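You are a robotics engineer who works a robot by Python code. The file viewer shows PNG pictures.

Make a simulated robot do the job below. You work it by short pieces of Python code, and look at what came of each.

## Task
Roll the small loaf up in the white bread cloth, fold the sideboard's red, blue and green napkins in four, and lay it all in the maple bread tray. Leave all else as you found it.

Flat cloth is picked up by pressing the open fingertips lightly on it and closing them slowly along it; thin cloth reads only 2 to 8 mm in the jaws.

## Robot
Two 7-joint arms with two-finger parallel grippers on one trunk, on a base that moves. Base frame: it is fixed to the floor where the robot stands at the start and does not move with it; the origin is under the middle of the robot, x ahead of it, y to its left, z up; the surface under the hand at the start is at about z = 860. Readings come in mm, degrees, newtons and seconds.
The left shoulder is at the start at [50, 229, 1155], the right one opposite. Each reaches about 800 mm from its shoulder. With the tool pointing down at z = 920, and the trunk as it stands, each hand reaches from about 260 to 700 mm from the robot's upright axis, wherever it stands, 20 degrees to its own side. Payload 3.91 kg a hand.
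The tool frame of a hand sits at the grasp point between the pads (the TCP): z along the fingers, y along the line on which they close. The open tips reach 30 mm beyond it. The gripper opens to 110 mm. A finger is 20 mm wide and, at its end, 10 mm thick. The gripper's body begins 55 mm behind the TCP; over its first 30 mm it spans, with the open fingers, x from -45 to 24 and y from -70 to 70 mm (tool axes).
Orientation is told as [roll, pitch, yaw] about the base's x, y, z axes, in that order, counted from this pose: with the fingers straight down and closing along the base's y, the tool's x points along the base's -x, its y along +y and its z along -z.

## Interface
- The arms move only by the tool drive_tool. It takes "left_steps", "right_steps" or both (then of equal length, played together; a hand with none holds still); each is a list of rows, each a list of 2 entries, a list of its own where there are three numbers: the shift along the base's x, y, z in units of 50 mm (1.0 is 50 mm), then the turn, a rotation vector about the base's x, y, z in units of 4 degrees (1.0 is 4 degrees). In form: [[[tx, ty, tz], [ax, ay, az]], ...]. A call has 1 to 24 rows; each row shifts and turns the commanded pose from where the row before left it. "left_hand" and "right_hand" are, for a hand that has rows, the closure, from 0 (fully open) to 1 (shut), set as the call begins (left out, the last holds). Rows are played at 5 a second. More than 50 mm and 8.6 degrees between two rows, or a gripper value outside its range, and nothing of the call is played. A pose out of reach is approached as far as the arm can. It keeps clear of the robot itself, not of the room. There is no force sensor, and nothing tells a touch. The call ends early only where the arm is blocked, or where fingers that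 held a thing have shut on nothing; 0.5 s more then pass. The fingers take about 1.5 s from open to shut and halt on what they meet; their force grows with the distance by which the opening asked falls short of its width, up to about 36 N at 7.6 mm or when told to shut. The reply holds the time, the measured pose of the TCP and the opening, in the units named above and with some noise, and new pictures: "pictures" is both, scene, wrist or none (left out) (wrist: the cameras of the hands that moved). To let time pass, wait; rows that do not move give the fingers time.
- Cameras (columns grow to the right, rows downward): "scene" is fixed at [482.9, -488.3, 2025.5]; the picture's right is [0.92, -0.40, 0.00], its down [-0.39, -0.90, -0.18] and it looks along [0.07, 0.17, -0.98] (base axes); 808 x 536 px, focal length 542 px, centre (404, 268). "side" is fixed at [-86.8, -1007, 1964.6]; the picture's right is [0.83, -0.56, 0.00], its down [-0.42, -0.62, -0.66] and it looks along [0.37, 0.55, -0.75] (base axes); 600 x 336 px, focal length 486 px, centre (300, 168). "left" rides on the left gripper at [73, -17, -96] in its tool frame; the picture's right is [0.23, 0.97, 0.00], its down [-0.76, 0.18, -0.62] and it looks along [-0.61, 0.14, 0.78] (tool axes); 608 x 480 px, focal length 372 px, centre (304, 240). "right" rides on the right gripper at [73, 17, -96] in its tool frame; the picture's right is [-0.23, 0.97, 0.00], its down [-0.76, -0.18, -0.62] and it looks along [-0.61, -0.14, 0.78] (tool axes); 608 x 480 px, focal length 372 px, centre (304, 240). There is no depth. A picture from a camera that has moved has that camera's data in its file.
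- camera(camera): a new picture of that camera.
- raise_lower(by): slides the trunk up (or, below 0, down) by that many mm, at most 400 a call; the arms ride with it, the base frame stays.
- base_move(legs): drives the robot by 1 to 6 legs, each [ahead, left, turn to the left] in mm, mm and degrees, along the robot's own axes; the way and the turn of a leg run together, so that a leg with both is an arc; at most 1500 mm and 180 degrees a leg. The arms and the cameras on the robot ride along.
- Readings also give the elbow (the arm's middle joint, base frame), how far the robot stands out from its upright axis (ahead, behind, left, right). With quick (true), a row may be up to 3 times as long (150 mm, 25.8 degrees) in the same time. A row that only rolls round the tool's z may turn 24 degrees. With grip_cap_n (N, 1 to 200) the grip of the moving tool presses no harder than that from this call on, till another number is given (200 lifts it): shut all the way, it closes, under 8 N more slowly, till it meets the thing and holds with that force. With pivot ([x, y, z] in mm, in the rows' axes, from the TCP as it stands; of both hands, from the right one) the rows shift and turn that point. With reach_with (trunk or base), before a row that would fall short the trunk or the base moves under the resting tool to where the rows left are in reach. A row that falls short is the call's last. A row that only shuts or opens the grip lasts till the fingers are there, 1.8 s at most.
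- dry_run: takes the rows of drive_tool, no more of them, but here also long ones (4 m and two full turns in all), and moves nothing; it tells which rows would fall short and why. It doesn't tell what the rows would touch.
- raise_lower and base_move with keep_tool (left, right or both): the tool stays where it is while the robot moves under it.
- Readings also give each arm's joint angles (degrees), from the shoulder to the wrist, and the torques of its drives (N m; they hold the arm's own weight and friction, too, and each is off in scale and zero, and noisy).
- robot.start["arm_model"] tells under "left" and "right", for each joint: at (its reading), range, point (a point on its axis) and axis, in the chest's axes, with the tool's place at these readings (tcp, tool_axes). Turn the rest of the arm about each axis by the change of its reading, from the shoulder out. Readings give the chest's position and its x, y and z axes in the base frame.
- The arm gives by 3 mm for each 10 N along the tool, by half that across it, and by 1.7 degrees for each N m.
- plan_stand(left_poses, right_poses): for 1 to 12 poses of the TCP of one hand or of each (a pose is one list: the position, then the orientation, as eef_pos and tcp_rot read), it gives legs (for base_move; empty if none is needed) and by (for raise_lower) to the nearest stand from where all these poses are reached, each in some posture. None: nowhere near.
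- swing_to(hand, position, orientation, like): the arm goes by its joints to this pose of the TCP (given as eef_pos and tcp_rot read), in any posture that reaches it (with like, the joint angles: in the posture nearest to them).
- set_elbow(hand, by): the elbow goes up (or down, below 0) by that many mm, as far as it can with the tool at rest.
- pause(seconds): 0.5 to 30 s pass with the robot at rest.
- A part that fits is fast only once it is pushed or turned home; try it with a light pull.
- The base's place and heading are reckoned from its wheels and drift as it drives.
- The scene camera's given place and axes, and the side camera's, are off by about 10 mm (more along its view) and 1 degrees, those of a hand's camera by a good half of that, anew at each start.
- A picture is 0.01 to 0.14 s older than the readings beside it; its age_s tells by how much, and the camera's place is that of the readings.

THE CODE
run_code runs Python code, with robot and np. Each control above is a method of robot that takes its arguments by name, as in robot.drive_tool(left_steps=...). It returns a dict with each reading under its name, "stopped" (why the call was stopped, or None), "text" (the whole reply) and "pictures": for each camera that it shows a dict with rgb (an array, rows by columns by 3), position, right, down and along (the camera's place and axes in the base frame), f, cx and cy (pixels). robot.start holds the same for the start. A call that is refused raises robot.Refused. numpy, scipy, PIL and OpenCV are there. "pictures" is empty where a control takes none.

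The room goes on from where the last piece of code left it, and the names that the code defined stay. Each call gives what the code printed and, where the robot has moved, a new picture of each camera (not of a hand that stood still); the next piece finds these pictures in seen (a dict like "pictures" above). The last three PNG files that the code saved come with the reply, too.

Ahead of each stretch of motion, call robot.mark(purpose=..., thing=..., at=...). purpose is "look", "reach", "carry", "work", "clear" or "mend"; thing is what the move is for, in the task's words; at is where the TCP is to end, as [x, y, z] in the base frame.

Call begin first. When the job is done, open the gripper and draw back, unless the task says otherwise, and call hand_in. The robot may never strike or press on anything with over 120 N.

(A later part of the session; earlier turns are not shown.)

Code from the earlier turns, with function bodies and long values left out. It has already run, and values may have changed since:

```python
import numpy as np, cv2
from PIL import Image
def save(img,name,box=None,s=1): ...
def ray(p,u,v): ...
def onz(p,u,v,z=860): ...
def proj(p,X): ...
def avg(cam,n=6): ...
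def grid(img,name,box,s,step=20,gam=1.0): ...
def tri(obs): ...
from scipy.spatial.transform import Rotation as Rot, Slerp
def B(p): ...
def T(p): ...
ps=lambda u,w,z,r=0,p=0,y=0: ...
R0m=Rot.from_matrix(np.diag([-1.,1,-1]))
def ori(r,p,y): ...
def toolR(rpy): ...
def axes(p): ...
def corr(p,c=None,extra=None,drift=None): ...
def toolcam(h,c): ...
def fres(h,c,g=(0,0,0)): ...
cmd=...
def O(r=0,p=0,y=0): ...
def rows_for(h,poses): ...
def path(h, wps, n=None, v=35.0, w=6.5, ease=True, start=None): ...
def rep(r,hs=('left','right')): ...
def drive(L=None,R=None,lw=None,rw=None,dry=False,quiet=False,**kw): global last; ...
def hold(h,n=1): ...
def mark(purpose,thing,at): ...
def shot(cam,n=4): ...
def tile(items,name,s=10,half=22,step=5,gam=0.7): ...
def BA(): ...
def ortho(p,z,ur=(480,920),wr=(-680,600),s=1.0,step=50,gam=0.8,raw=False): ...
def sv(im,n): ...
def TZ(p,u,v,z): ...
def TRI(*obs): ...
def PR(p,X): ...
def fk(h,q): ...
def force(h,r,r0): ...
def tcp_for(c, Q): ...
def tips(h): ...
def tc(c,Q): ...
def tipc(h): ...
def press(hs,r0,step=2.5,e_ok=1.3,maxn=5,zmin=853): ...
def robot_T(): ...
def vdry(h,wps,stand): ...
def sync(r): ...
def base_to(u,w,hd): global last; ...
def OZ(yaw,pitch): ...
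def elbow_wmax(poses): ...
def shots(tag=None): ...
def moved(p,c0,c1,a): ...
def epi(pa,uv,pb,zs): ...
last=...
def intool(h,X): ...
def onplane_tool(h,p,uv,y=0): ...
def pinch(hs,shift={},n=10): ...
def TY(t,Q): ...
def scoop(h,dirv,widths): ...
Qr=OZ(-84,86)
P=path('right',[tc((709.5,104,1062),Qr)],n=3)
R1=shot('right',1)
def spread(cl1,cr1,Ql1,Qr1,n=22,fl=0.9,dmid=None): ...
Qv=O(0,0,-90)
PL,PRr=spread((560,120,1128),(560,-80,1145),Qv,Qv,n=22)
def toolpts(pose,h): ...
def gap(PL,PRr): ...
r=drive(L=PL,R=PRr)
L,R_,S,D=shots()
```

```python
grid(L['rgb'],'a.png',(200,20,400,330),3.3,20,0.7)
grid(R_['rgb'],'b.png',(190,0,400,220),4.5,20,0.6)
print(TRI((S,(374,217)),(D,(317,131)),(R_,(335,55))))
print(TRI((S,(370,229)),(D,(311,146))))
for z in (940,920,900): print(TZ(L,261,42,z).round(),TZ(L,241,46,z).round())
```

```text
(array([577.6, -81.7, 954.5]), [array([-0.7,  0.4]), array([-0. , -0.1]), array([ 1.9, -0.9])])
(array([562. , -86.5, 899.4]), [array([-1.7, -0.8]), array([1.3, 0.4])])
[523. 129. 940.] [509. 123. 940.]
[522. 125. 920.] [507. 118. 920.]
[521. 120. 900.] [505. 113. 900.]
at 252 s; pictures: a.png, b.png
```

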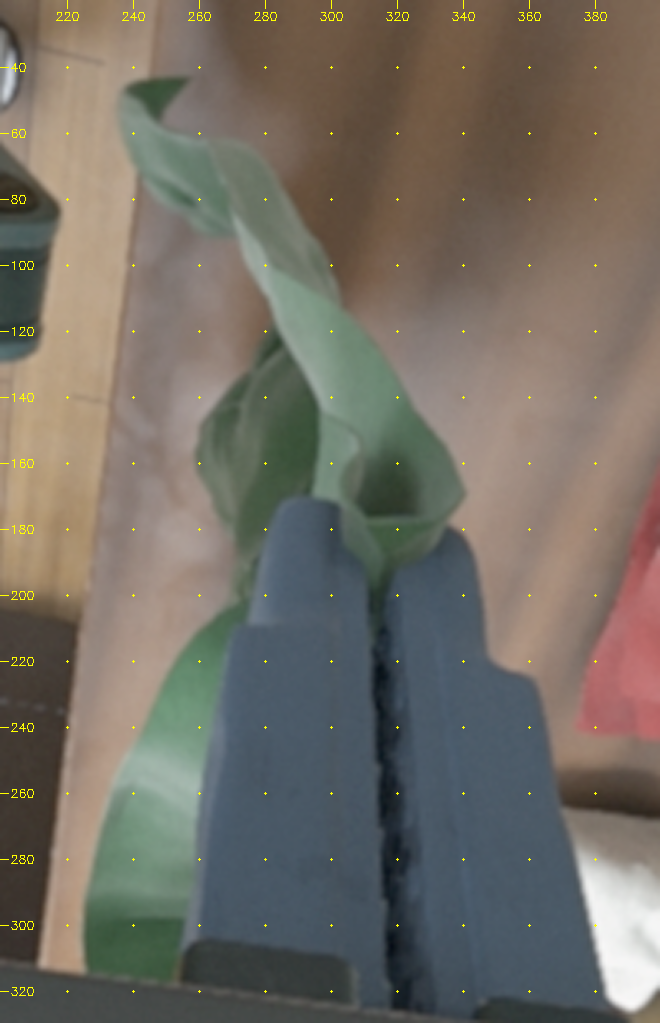

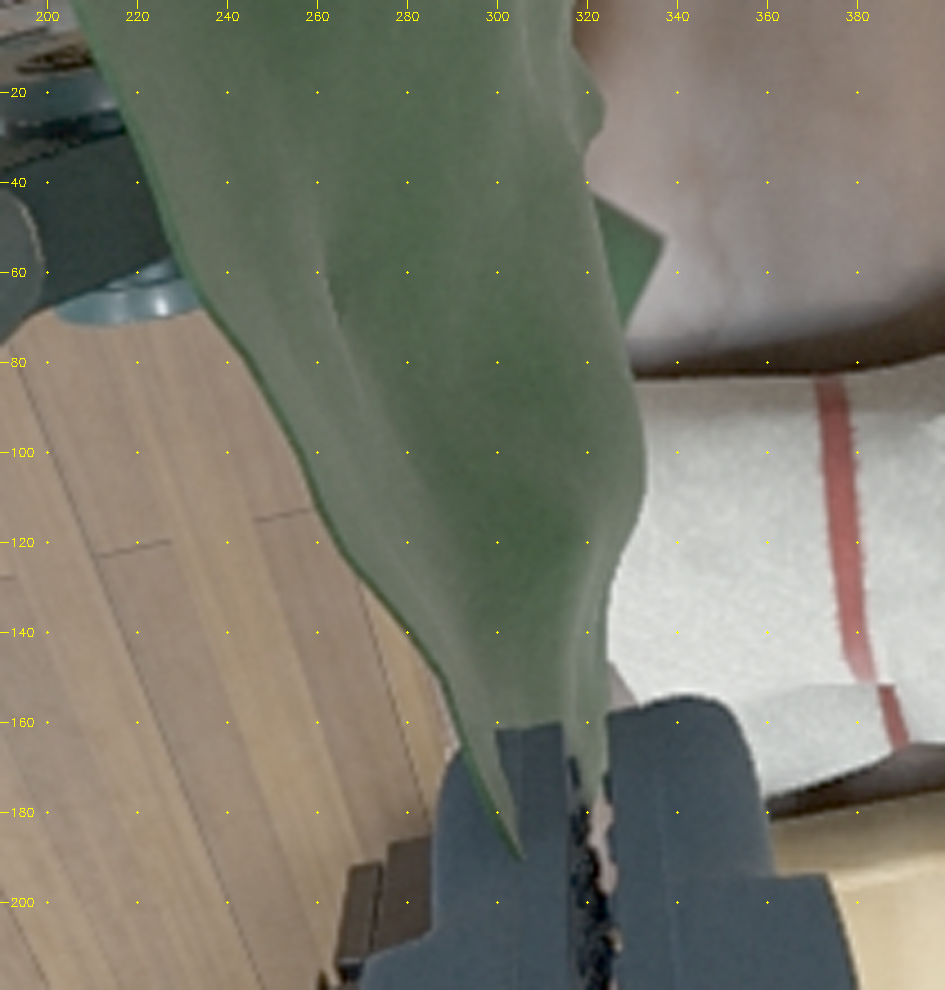

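```python
for nm,uv in (('tipS',(374,217)),('bend',(370,229)),('inner',(362,214)),('b2',(363,223)),('top',(358,197))):
    print(nm)
    for z in (1000,970,950,930,910,890):
        X=TZ(S,*uv,z); print('  ',X.round(),'R',PR(R_,X).round(),'D',PR(D,X).round(1))
S8=shot('scene',12); D8=shot('side',12)
grid(S8['rgb'],'a.png',(340,185,390,240),16,10,0.7)
grid(D8['rgb'],'b.png',(280,95,330,155),16,10,0.7)
```

```text
tipS
   [ 579.  -94. 1000.] R [346.  89.] D [319.8 122.3]
   [579. -86. 970.] R [341.  64.] D [318.2 127.9]
   [579. -80. 950.] R [338.  50.] D [317.1 131.5]
   [579. -74. 930.] R [336.  36.] D [316.1 134.9]
   [580. -68. 910.] R [333.  24.] D [315.1 138.3]
   [580. -62. 890.] R [331.  12.] D [314.2 141.7]
bend
   [ 566. -116. 1000.] R [332. 123.] D [318.9 128.4]
   [ 565. -108.  970.] R [328.  99.] D [317.3 134.1]
   [ 565. -103.  950.] R [326.  84.] D [316.2 137.8]
   [565. -97. 930.] R [324.  70.] D [315.1 141.3]
   [565. -92. 910.] R [322.  58.] D [314.1 144.8]
   [565. -87. 890.] R [320.  46.] D [313.1 148.2]
inner
   [ 557.  -83. 1000.] R [312.  79.] D [311.4 121.8]
   [557. -74. 970.] R [308.  54.] D [309.7 127.3]
   [557. -68. 950.] R [306.  40.] D [308.6 130.9]
   [556. -62. 930.] R [304.  26.] D [307.5 134.4]
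   [556. -56. 910.] R [302.  14.] D [306.4 137.8]
   [556. -50. 890.] R [301.   2.] D [305.4 141.1]
b2
   [ 555. -101. 1000.] R [314. 106.] D [313.3 126. ]
   [555. -93. 970.] R [310.  81.] D [311.6 131.7]
   [554. -87. 950.] R [308.  67.] D [310.5 135.3]
   [554. -81. 930.] R [307.  53.] D [309.5 138.8]
   [554. -75. 910.] R [305.  41.] D [308.4 142.3]
   [553. -70. 890.] R [303.  29.] D [307.4 145.7]
top
   [ 557.  -47. 1000.] R [300.  19.] D [306.3 114. ]
   [557. -37. 970.] R [297.  -5.] D [304.6 119.4]
   [557. -30. 950.] R [295. -19.] D [303.5 122.9]
   [557. -23. 930.] R [293. -33.] D [302.4 126.2]
   [556. -17. 910.] R [291. -45.] D [301.3 129.5]
   [556. -10. 890.] R [290. -56.] D [300.3 132.8]
at 252 s; pictures: a.png, b.png
```

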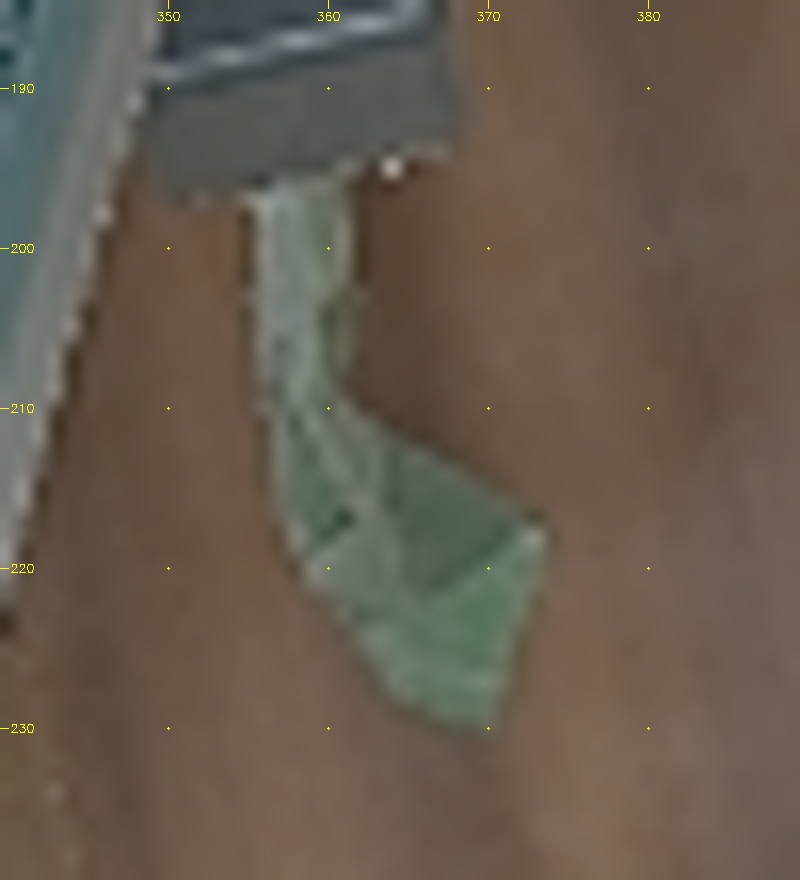

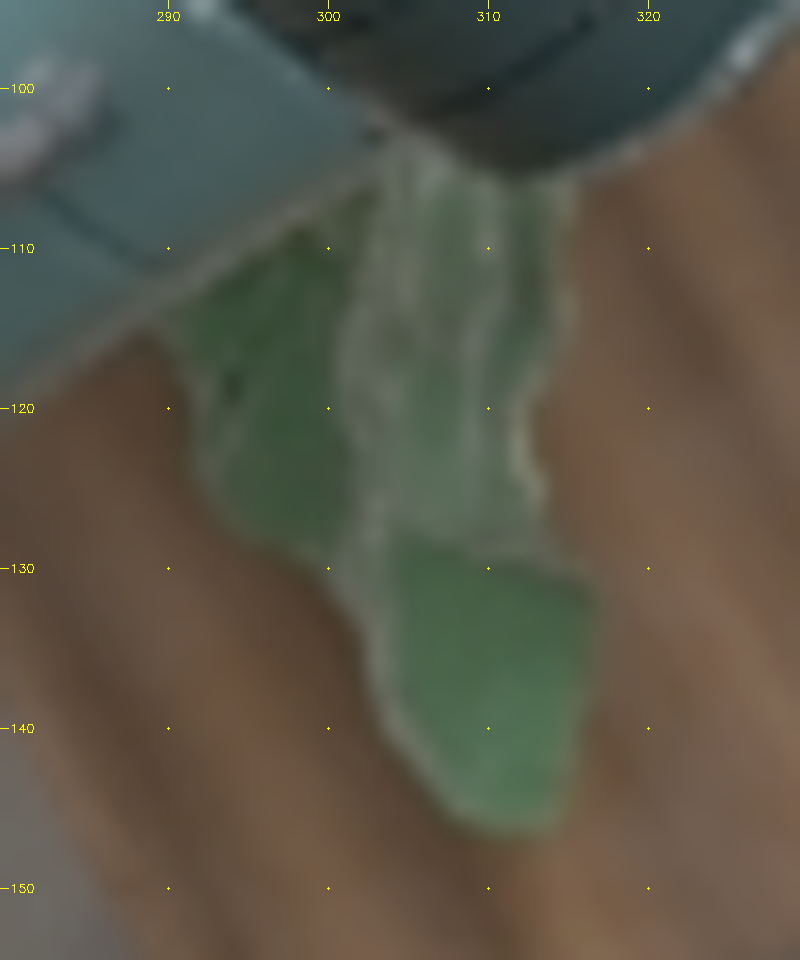

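```python
r0=last
PL=path('left',[tc((500,146,1122),Qv)],n=6); PRr=path('right',[tc((500,-84,1140),Qv)],n=6)
mark('work','green napkin',PRr[-1][0])
print(drive(L=PL,R=PRr,dry=True),elbow_wmax(PL))
r=drive(L=PL,R=PRr)
print(force('left',r,r0).round(1),force('right',r,r0).round(1))
L,R_,S,D=shots()
Image.fromarray(np.hstack([L['rgb'],R_['rgb']])).save('a.png')
grid(S['rgb'],'b.png',(260,40,440,260),4.5,20,0.8)
grid(D['rgb'],'c.png',(210,20,370,170),6,20,0.8)
```

```text
every row is in reach 443
left T [ 500.6  146.5 1153. ] err [0.6 0.5 1. ] rpy [ -0.2  -0.1 -89.8] w 2.2 q [124, 41, -84, 126, 128, -97, -1] tq [8.5, -2.59, 5.84, -3.58, 0.18, -0.06, 0.05] elb [ 478.  443. 1294.]
right T [ 500.3  -84.3 1170.4] err [ 0.3 -0.3  0.4] rpy [  0.3   0.  -90. ] w 1.9 q [152, 35, -111, 123, -39, 82, -16] tq [6.07, -0.91, 3.07, -3.84, 0.14, 0.05, 0.19] elb [ 404. -368. 1386.]
t 253.6 stopped None chest z 1156.2
[-0.2  2.9  4.6] [-2.9 -1.1  3.5]
at 254 s; pictures: scene, right, left, side, a.png, b.png, c.png
```

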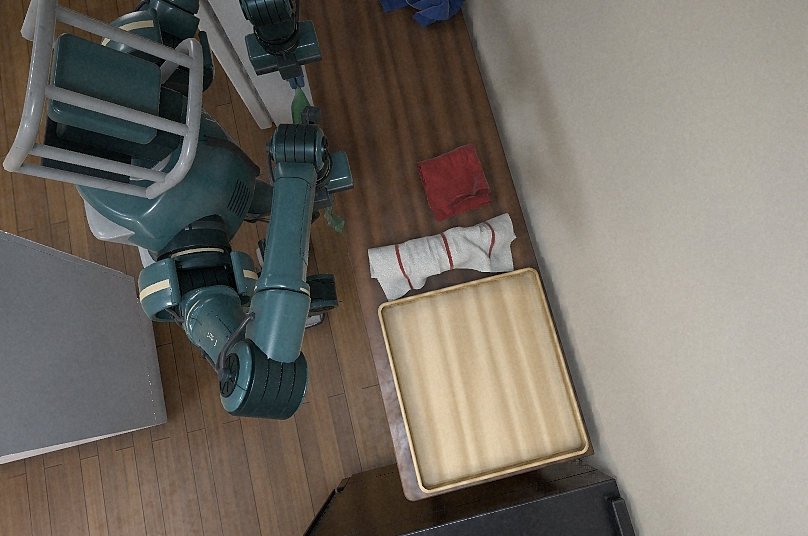

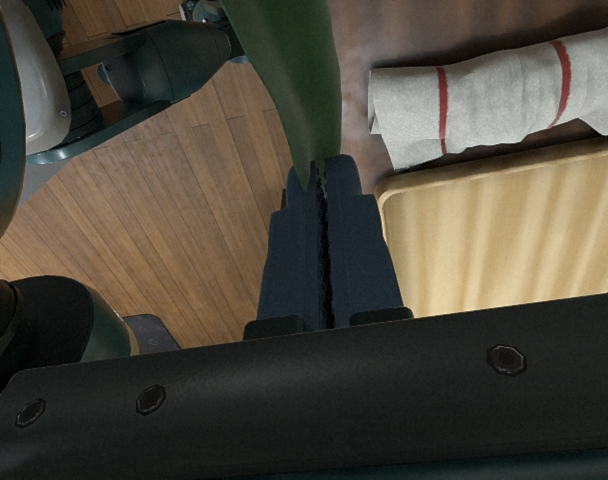

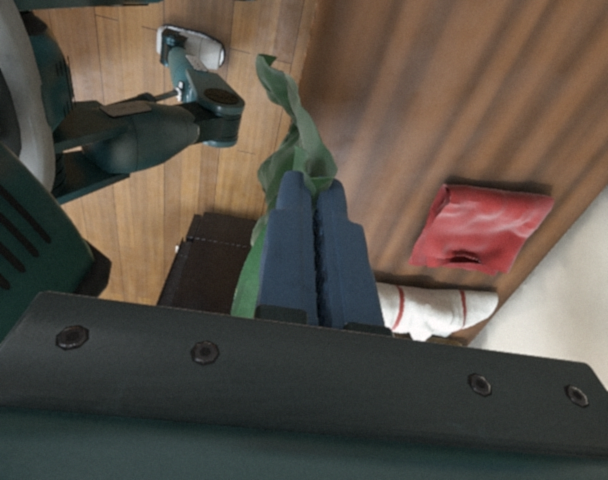

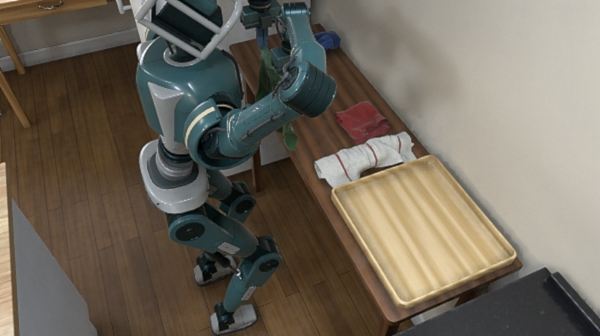

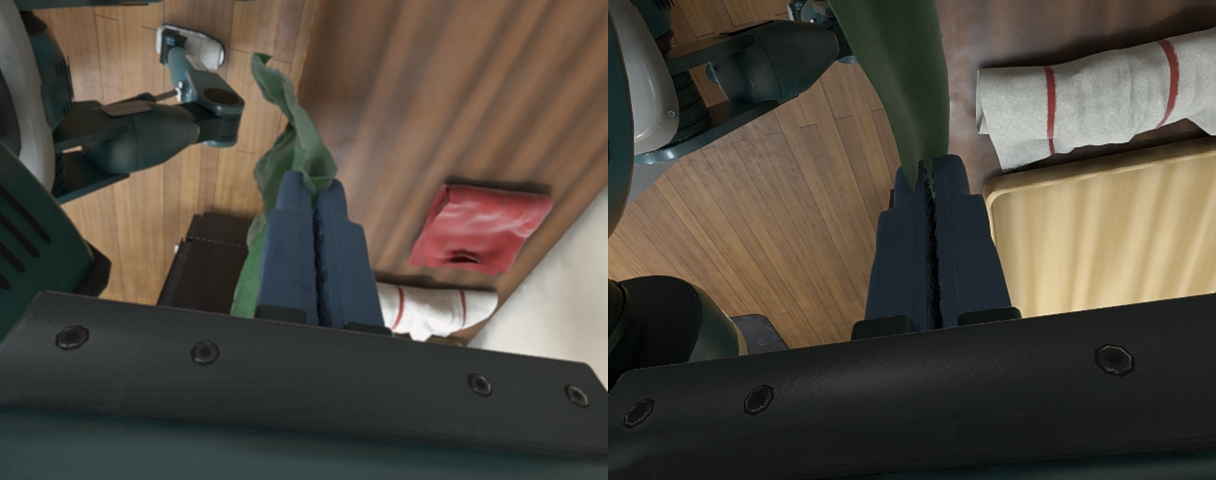

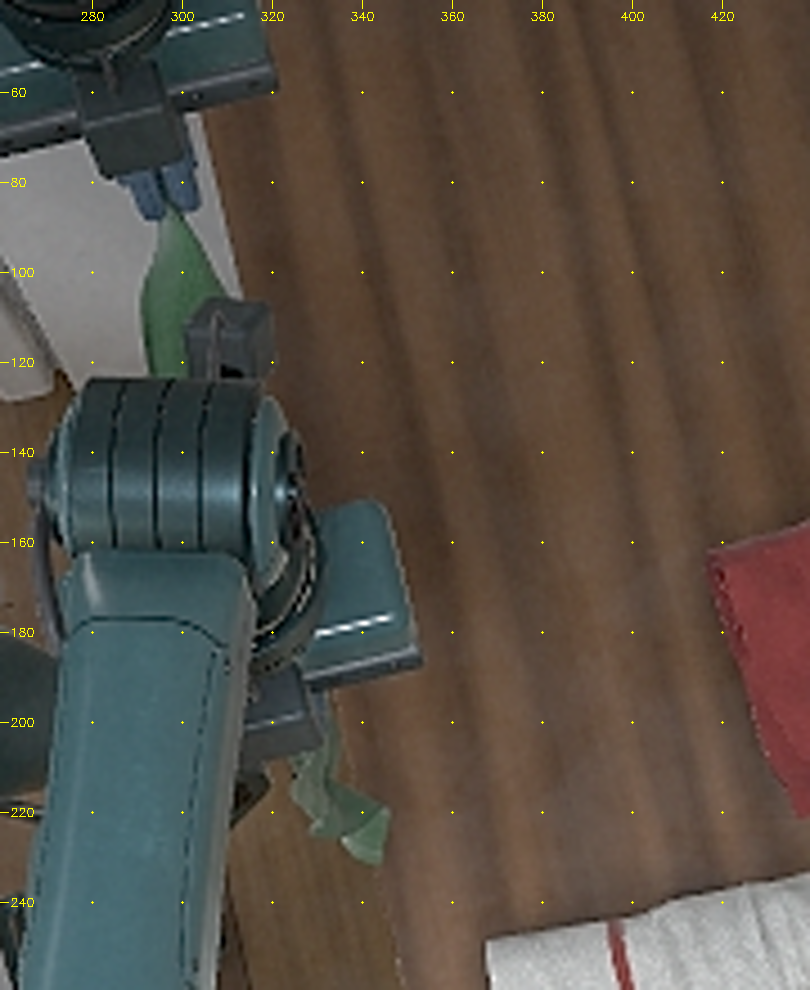

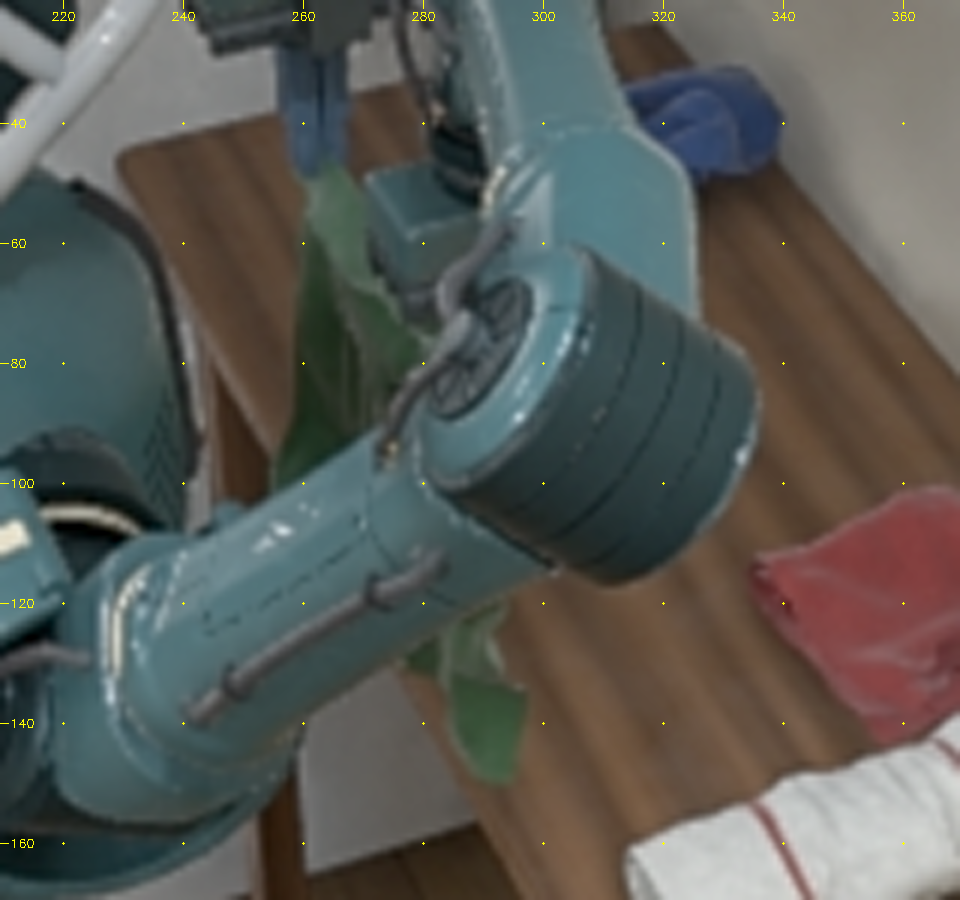

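```python
wl,wr,dzl=153,-85,-18
def both(pts,n=None,v=30,dul=None):
    n_=n
    PRr=path('right',[tc((u,wr,z),TY(t,Qv)) for u,z,t in pts],n=n_,v=v)
    PL=path('left',[tc(np.array([u,wl,z])+(np.array([0,0,dzl]) if dul is None else np.array(dul[i])),TY(t,Qv)) for i,(u,z,t) in enumerate(pts)],n=len(PRr))
    return PL,PRr
PL,PRr=both([(482,1115,-4),(486,1066,-6),(555,1045,-3),(650,1014,0),(715,990,0)],v=24)
print(len(PL),drive(L=PL,R=PRr,dry=True),elbow_wmax(PL))
mark('work','green napkin',PRr[-1][0])
r=drive(L=PL,R=PRr)
L,R_,S,D=shots()
Image.fromarray(np.hstack([L['rgb'],R_['rgb']])).save('a.png')
sv(ortho(S,864,(480,800),(-160,260),2.6,50,0.8),'b.png')
grid(D['rgb'],'c.png',(240,50,400,180),6,20,0.8)
```

```text
17 every row is in reach 453
left T [ 715.5  153.1 1002.7] err [0.5 0.1 0.7] rpy [  0.1  -0.4 -90. ] w 2.2 q [101, 32, -99, 92, 100, -86, -31] tq [13.91, -0.25, 7.24, -1.66, -0.24, -0.35, 0.04] elb [ 544.  401. 1208.]
right T [ 715.6  -84.9 1020.1] err [0.6 0.1 0.1] rpy [  0.1   0.2 -89.9] w 1.9 q [120, 23, -123, 90, -61, 72, -36] tq [12.9, 0.02, 3.93, -2.15, -0.23, 0.24, 0.23] elb [ 533. -310. 1293.]
t 258.5 stopped None chest z 1157.2
at 258 s; pictures: scene, right, left, side, a.png, b.png, c.png
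```

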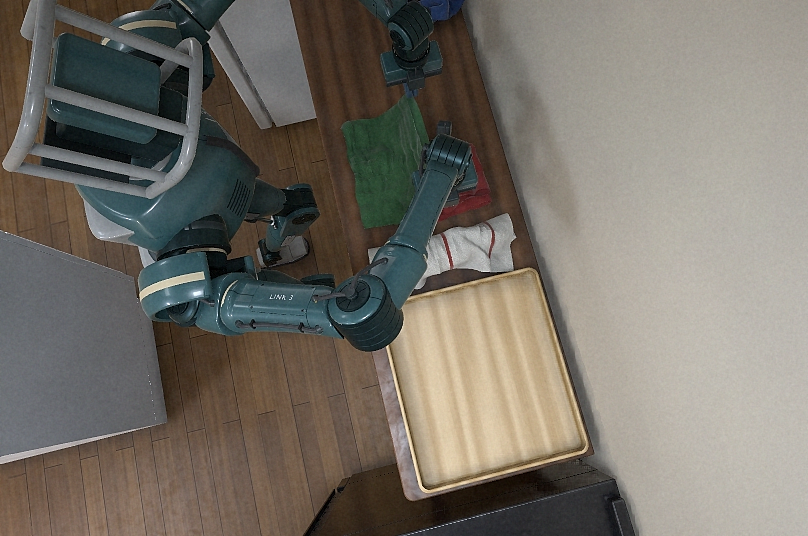

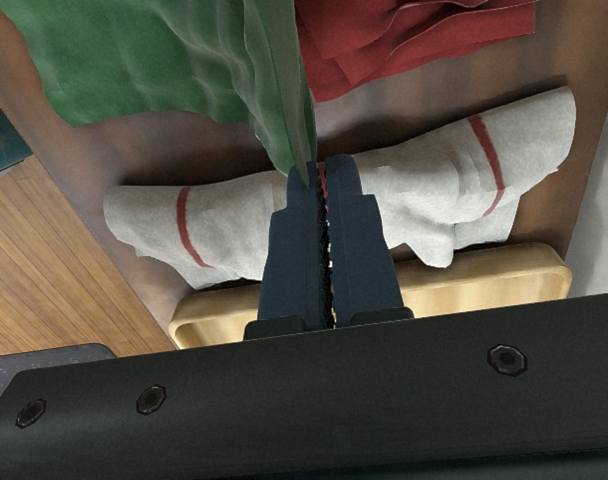

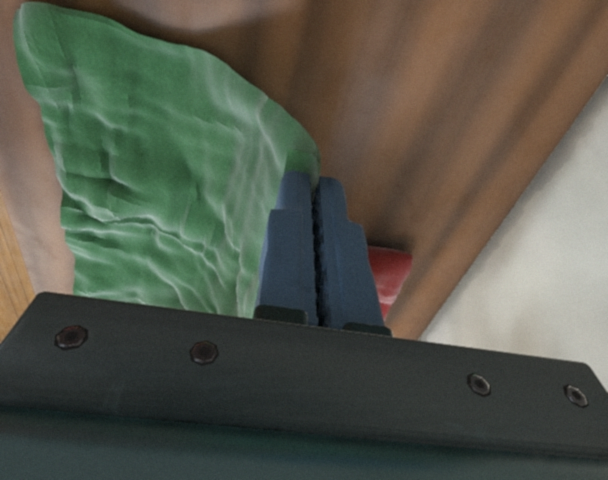

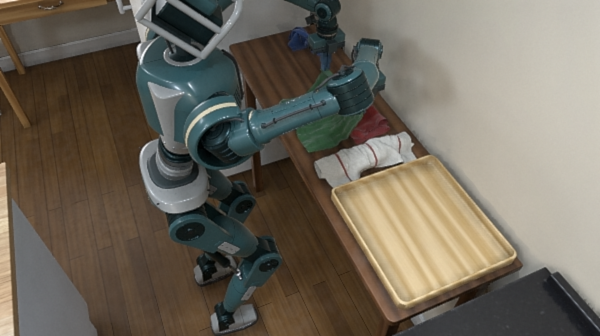

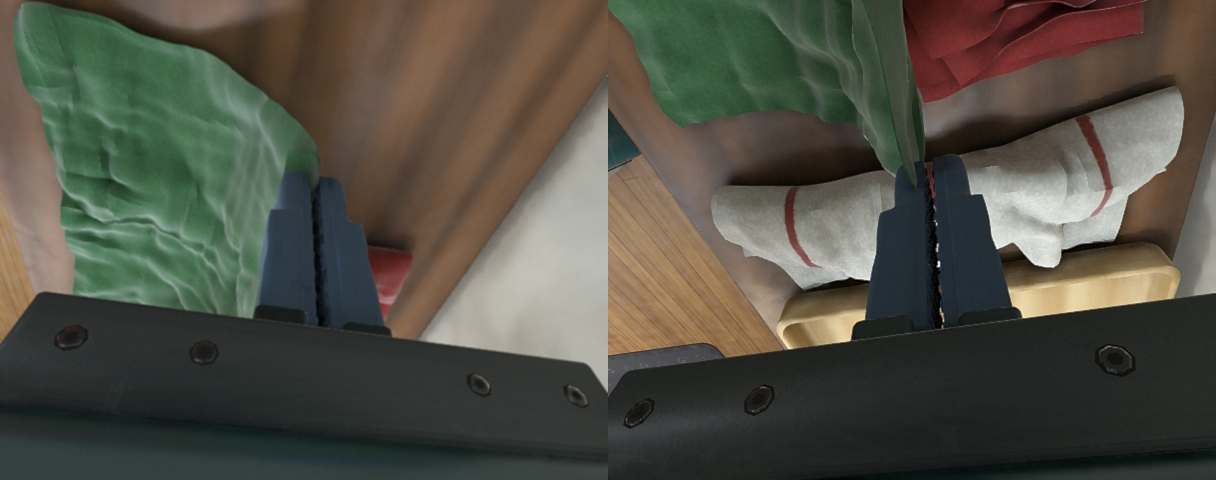

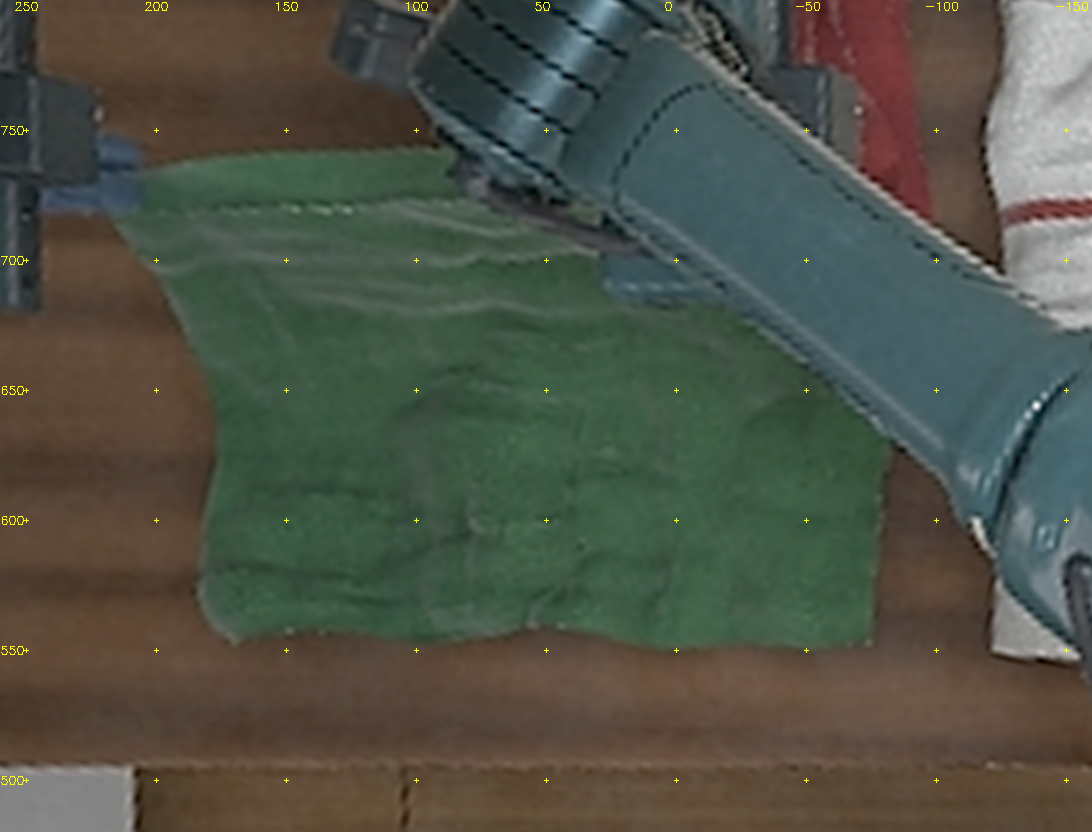

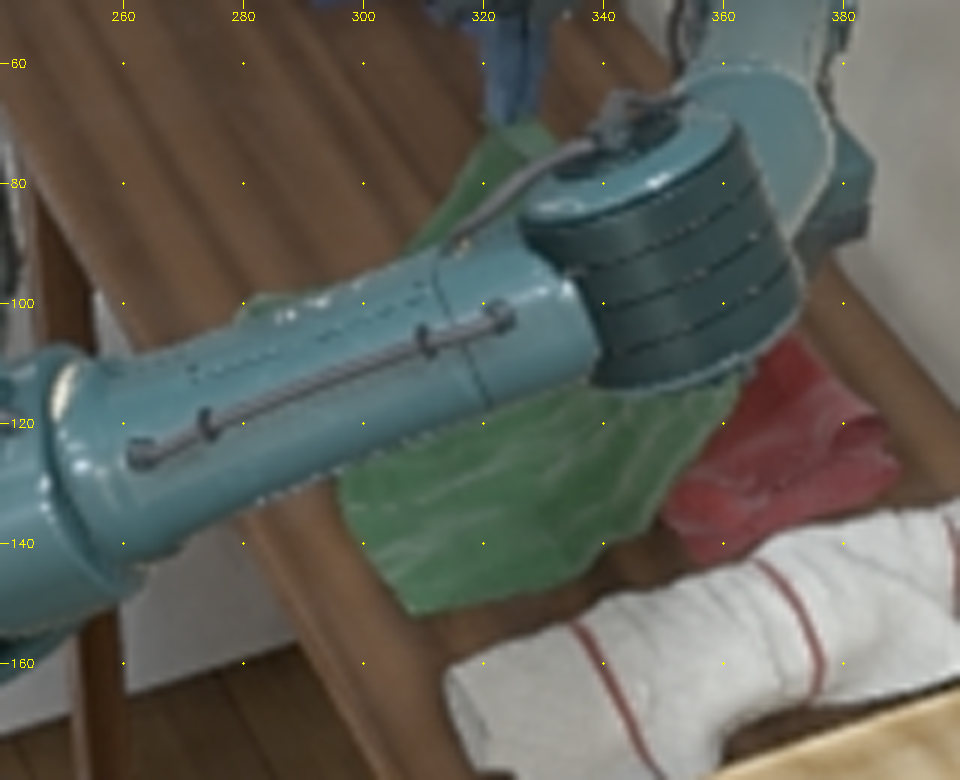

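```python
PRr=path('right',[tc((688,-82,980),TY(-6,Qv)),tc((642,-76,952),TY(-14,Qv)),tc((600,-70,920),TY(-22,Qv)),tc((577,-67,897),TY(-24,Qv)),tc((576,-67,877),TY(-24,Qv))],n=13)
PL=path('left',[tc((689,156,963),TY(-3,Qv)),tc((648,161,941),TY(-6,Qv)),tc((609,166,915),TY(-8,Qv)),tc((585,169,896),TY(-8,Qv)),tc((587,169,873),TY(-8,Qv))],n=13)
print(drive(L=PL,R=PRr,dry=True),elbow_wmax(PL))
mark('work','green napkin',PRr[-1][0])
r=drive(L=PL,R=PRr)
L,R_,S,D=shots()
Image.fromarray(np.hstack([L['rgb'],R_['rgb']])).save('a.png')
sv(ortho(S,866,(480,800),(-160,260),2.6,50,0.8),'b.png')
grid(D['rgb'],'c.png',(240,50,400,180),6,20,0.8)
```

```text
every row is in reach 464
left T [583.4 169.5 903.5] err [0.6 0.5 0.8] rpy [  7.8  -0.3 -90. ] w 2.2 q [96, 44, -110, 128, 75, -74, -3] tq [9.76, -1.79, 6.55, -0.08, -0.15, -0.1, 0.03] elb [ 510.  456. 1174.]
right T [564.3 -67.1 904.4] err [ 0.5 -0.1 -0. ] rpy [ 23.9   0.1 -89.9] w 1.9 q [114, 19, -131, 136, -122, 63, 35] tq [9.71, 0.92, 3.28, 0.62, -0.14, 0.23, 0.15] elb [ 551. -293. 1267.]
t 261.6 stopped None chest z 1157.4
at 262 s; pictures: scene, right, left, side, a.png, b.png, c.png
```

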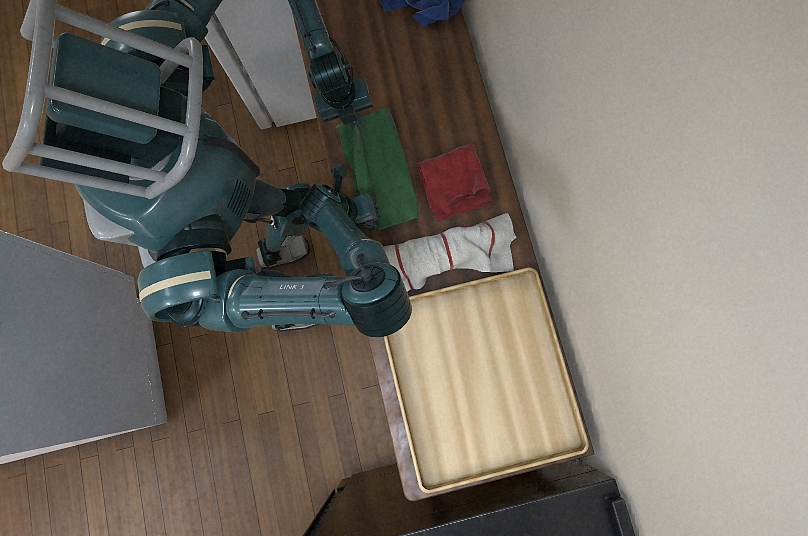

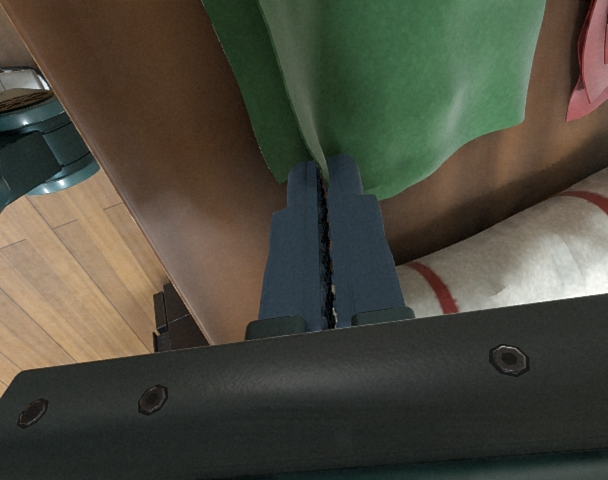

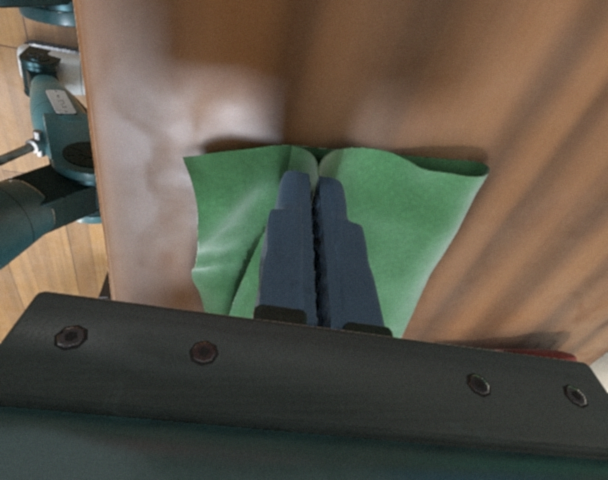

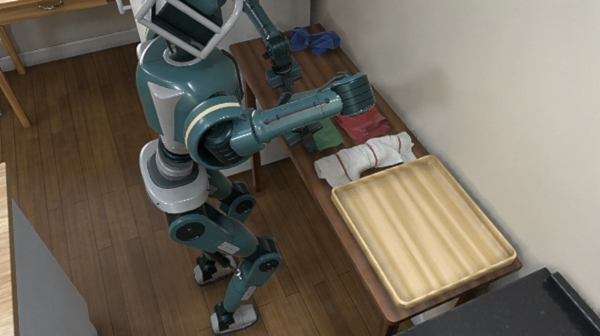

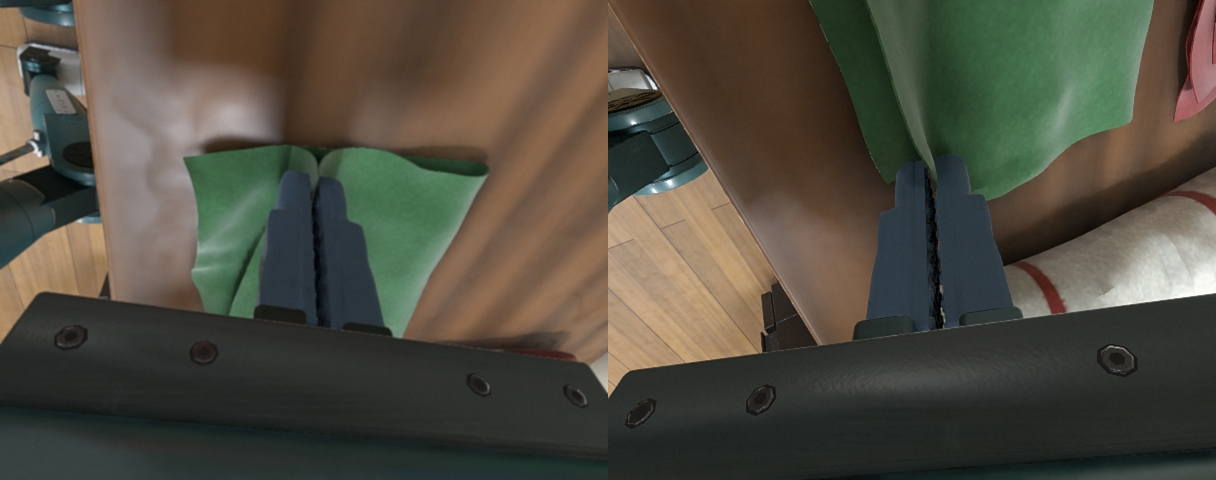

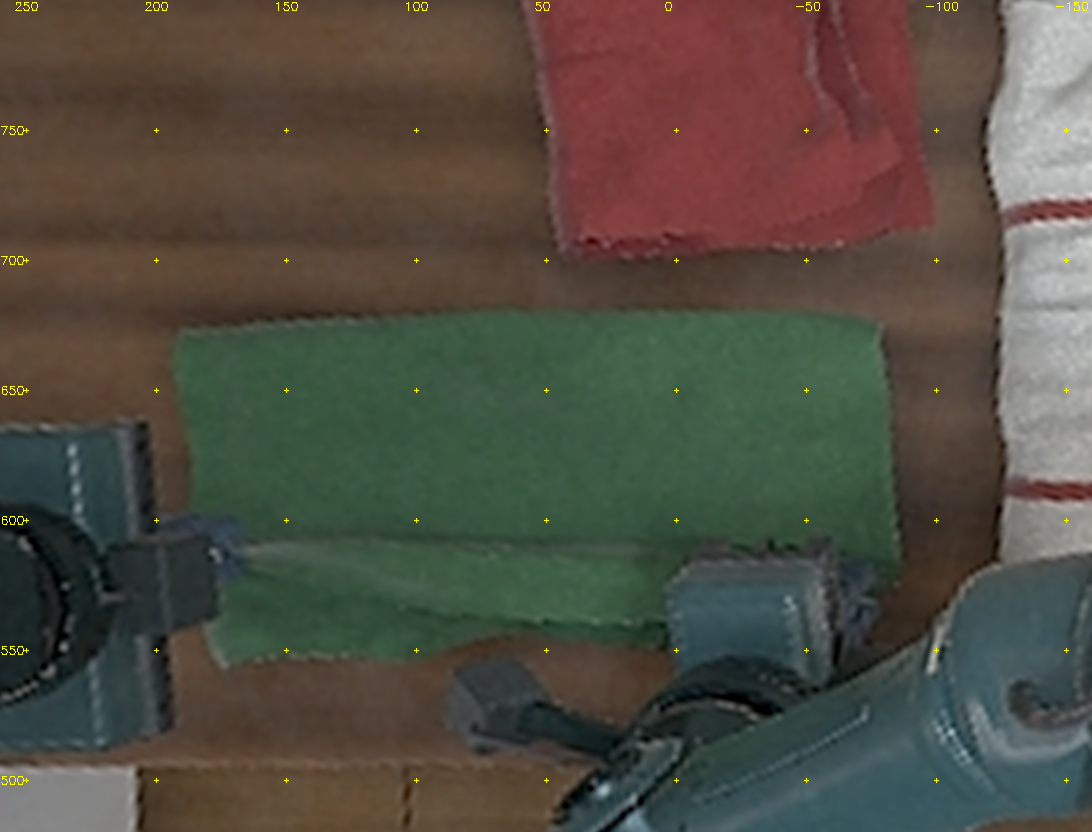

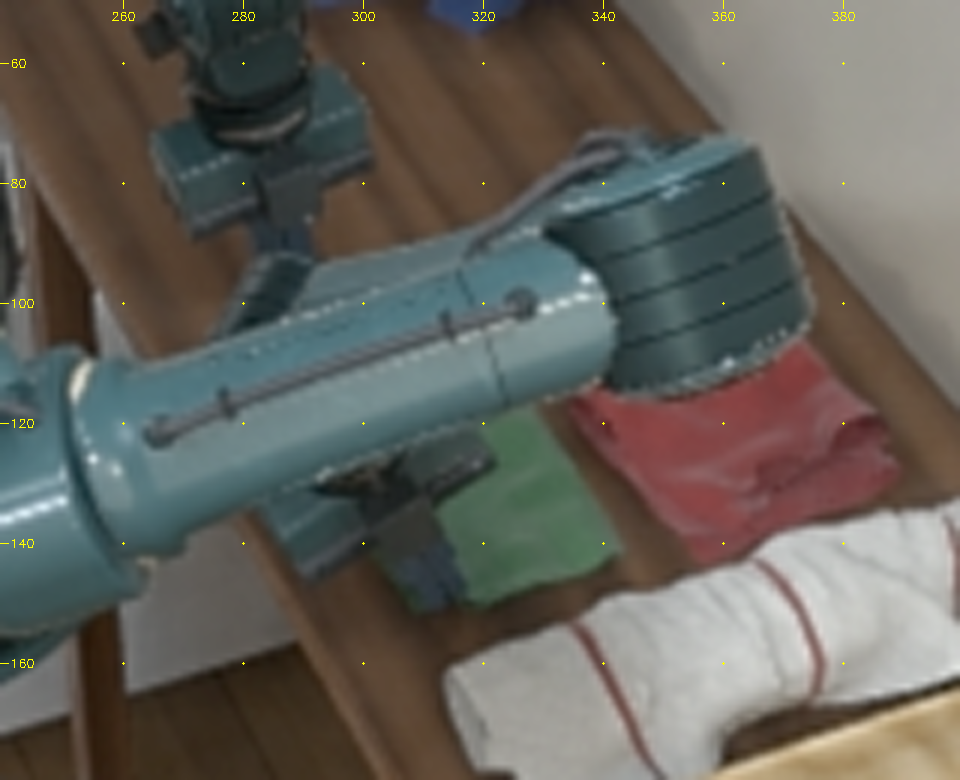

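```python
mark('work','green napkin',tc((573,169,861),Qv)[0])
r=drive(L=path('left',[tc((587,169,860.5),Qv)],n=2),R=hold('right',2),rw=24,grip_cap_n=200,quiet=True)
r=drive(L=path('left',[tc((581,169,860.5),Qv)],n=1),lw=14,quiet=True)
r=drive(L=path('left',[tc((574,169,860.5),Qv)],n=1),lw=28,quiet=True); rep(r,['left'])
La=shot('left',2)
PL=path('left',[tc((574,169,893),Qv),tc((600,168,915),O(0,0,-45)),tc((618,166,900),O(-1.2,0,2))],n=14)
PRr=path('right',[tc((562,-69,905),TY(-24,Qv)),((550,-160,1000),TY(-12,O(0,0,-75))),((570,-290,1030),O(0,0,-55))],n=14)
print(drive(L=PL,R=PRr,dry=True),elbow_wmax(PL))
mark('clear','green napkin',PL[-1][0])
r=drive(L=PL[:3],R=PRr[:3],quiet=True); r=drive(L=PL[3:],R=PRr[3:],lw=52)
L,R_,S,D=shots()
Image.fromarray(np.hstack([La['rgb'],L['rgb']])).save('a.png')
sv(ortho(S,866,(500,720),(-140,240),3,20,0.7),'b.png')
sv(ortho(L,864,(520,720),(40,240),4.5,20,0.8),'c.png')
```

```text
left T [574.7 169.3 891.1] err [0.7 0.3 0.6] rpy [ -0.2  -0.1 -89.9] w 27.8 q [94, 43, -110, 124, 82, -74, -8] tq [10.27, -1.02, 6.68, -0.16, 0.13, -0.05, -0.02] elb [ 513.  452. 1166.]
t 263.9 stopped None chest z 1157.4
every row is in reach 461
left T [618.3 167.  930.7] err [0.3 0.4 0.7] rpy [-1.2 -0.3  1.9] w 51.8 q [98, 42, -106, 117, 90, -76, 76] tq [11.63, -1.83, 7.24, -0.6, 0.11, -0.09, -0.01] elb [ 516.  447. 1185.]
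right T [ 570.8 -290.2 1030.3] err [ 0.8 -0.2  0.3] rpy [  0.    0.2 -54.9] w 23.8 q [129, 75, -120, 125, -78, 91, -77] tq [5.98, -5.31, 5.02, -0.45, 0.15, 0.05, 0.2] elb [ 355. -500. 1211.]
t 267.6 stopped None chest z 1157.4
at 268 s; pictures: scene, right, left, side, a.png, b.png, c.png
```

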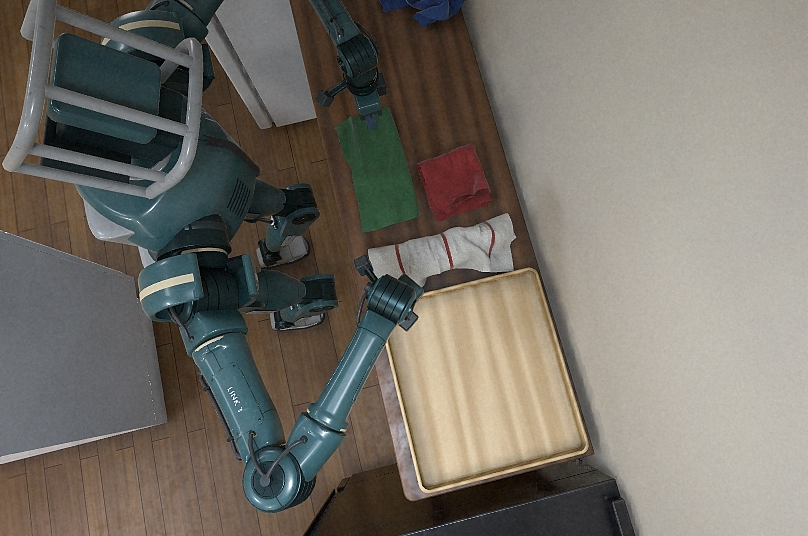

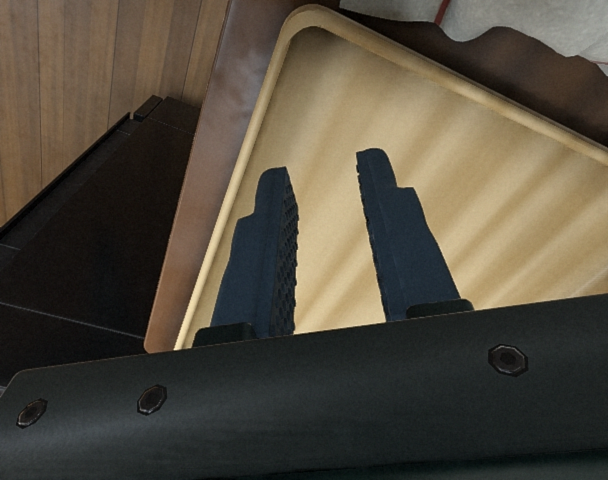

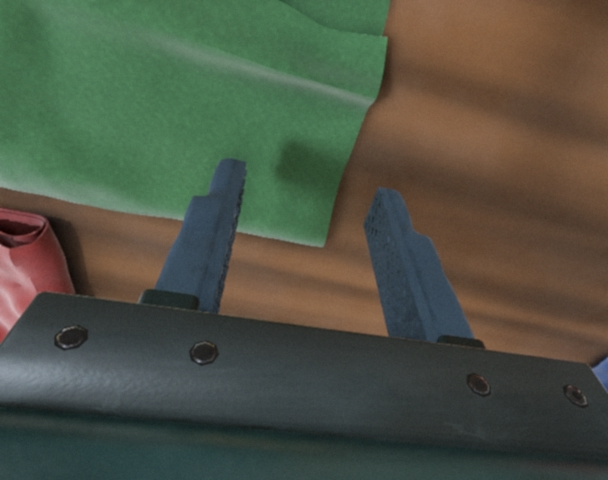

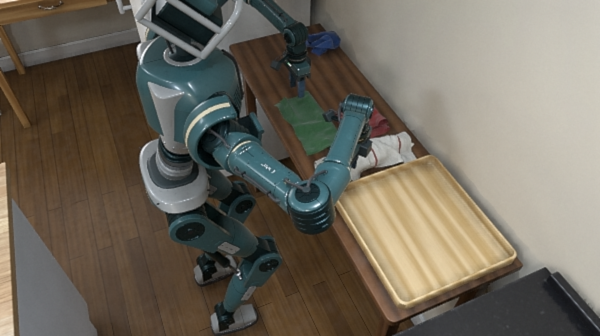

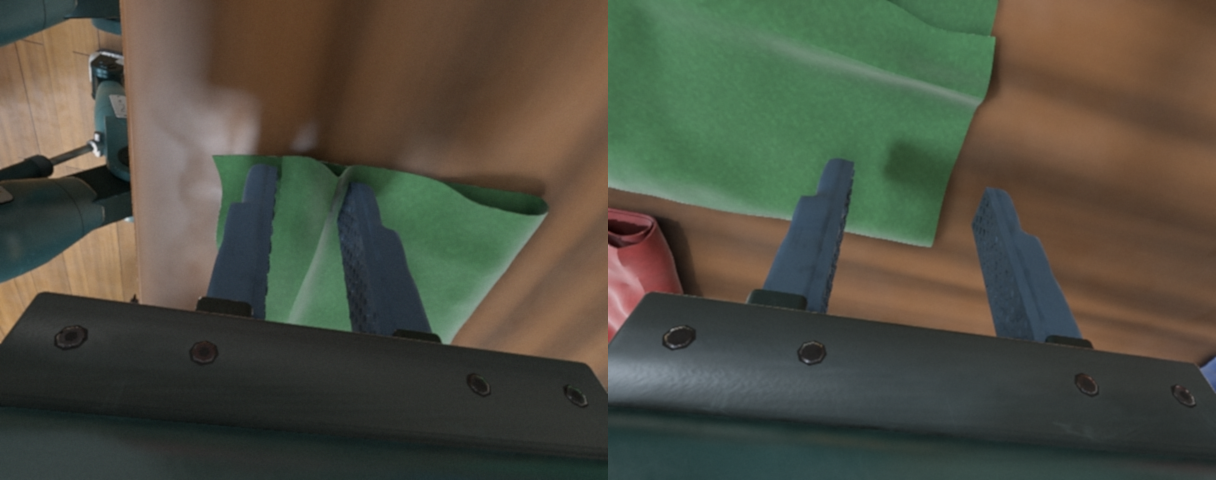

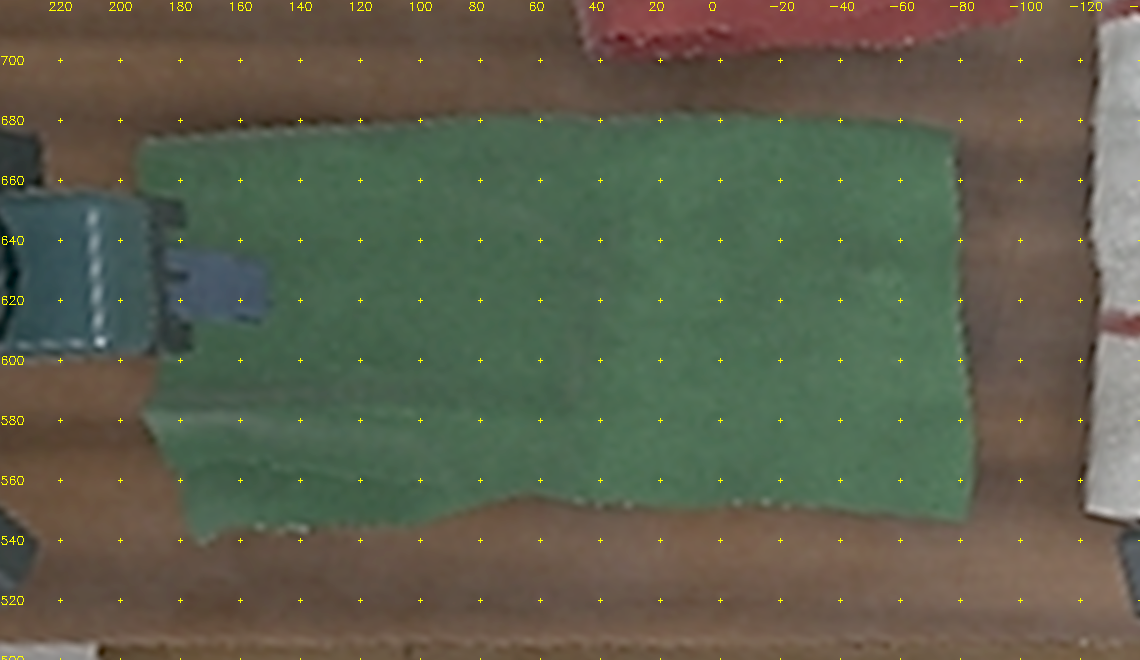

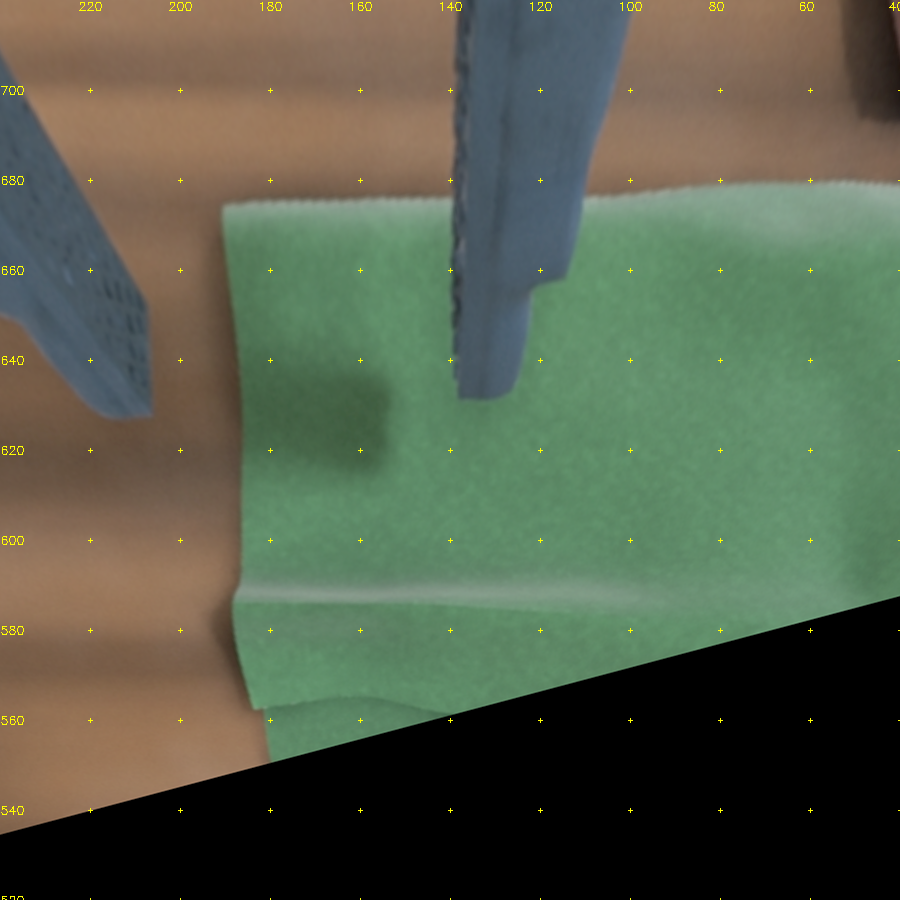

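```python
Q=O(-1.2,0,3)
mark('reach','green napkin',tc((614,167,858),Q)[0])
r0=drive(L=path('left',[tc((614,167,862),Q)],n=3),quiet=True)
r=press(['left'],r0,step=2.,maxn=4,e_ok=1.8)
r=scoop('left',[0,-1,0],[42,32,22]); rep(r,['left'])
La=shot('left',2); grid(La['rgb'],'a.png',(150,20,480,320),3.6,20,0.7)
```

```text
left tip z 860.0 F [-1.6  1.4  2.3] err [0.6 0.  1.2]
left tip z 858.0 F [-1.   1.4  1.9] err [0.7 0.  0.7]
left tip z 856.0 F [-2.1  2.2  6.4] err [ 0.5 -0.1  2.2]
left T [614.3 153.3 888.3] err [0.3 0.6 2.3] rpy [-1.2 -0.   2.8] w 21.6 q [93, 39, -109, 115, 85, -72, 79] tq [9.59, -1.43, 5.88, 0.11, 0.19, 0.08, 0.0] elb [ 529.  432. 1165.]
t 272.5 stopped None chest z 1157.0
at 273 s; pictures: scene, left, side, a.png
```

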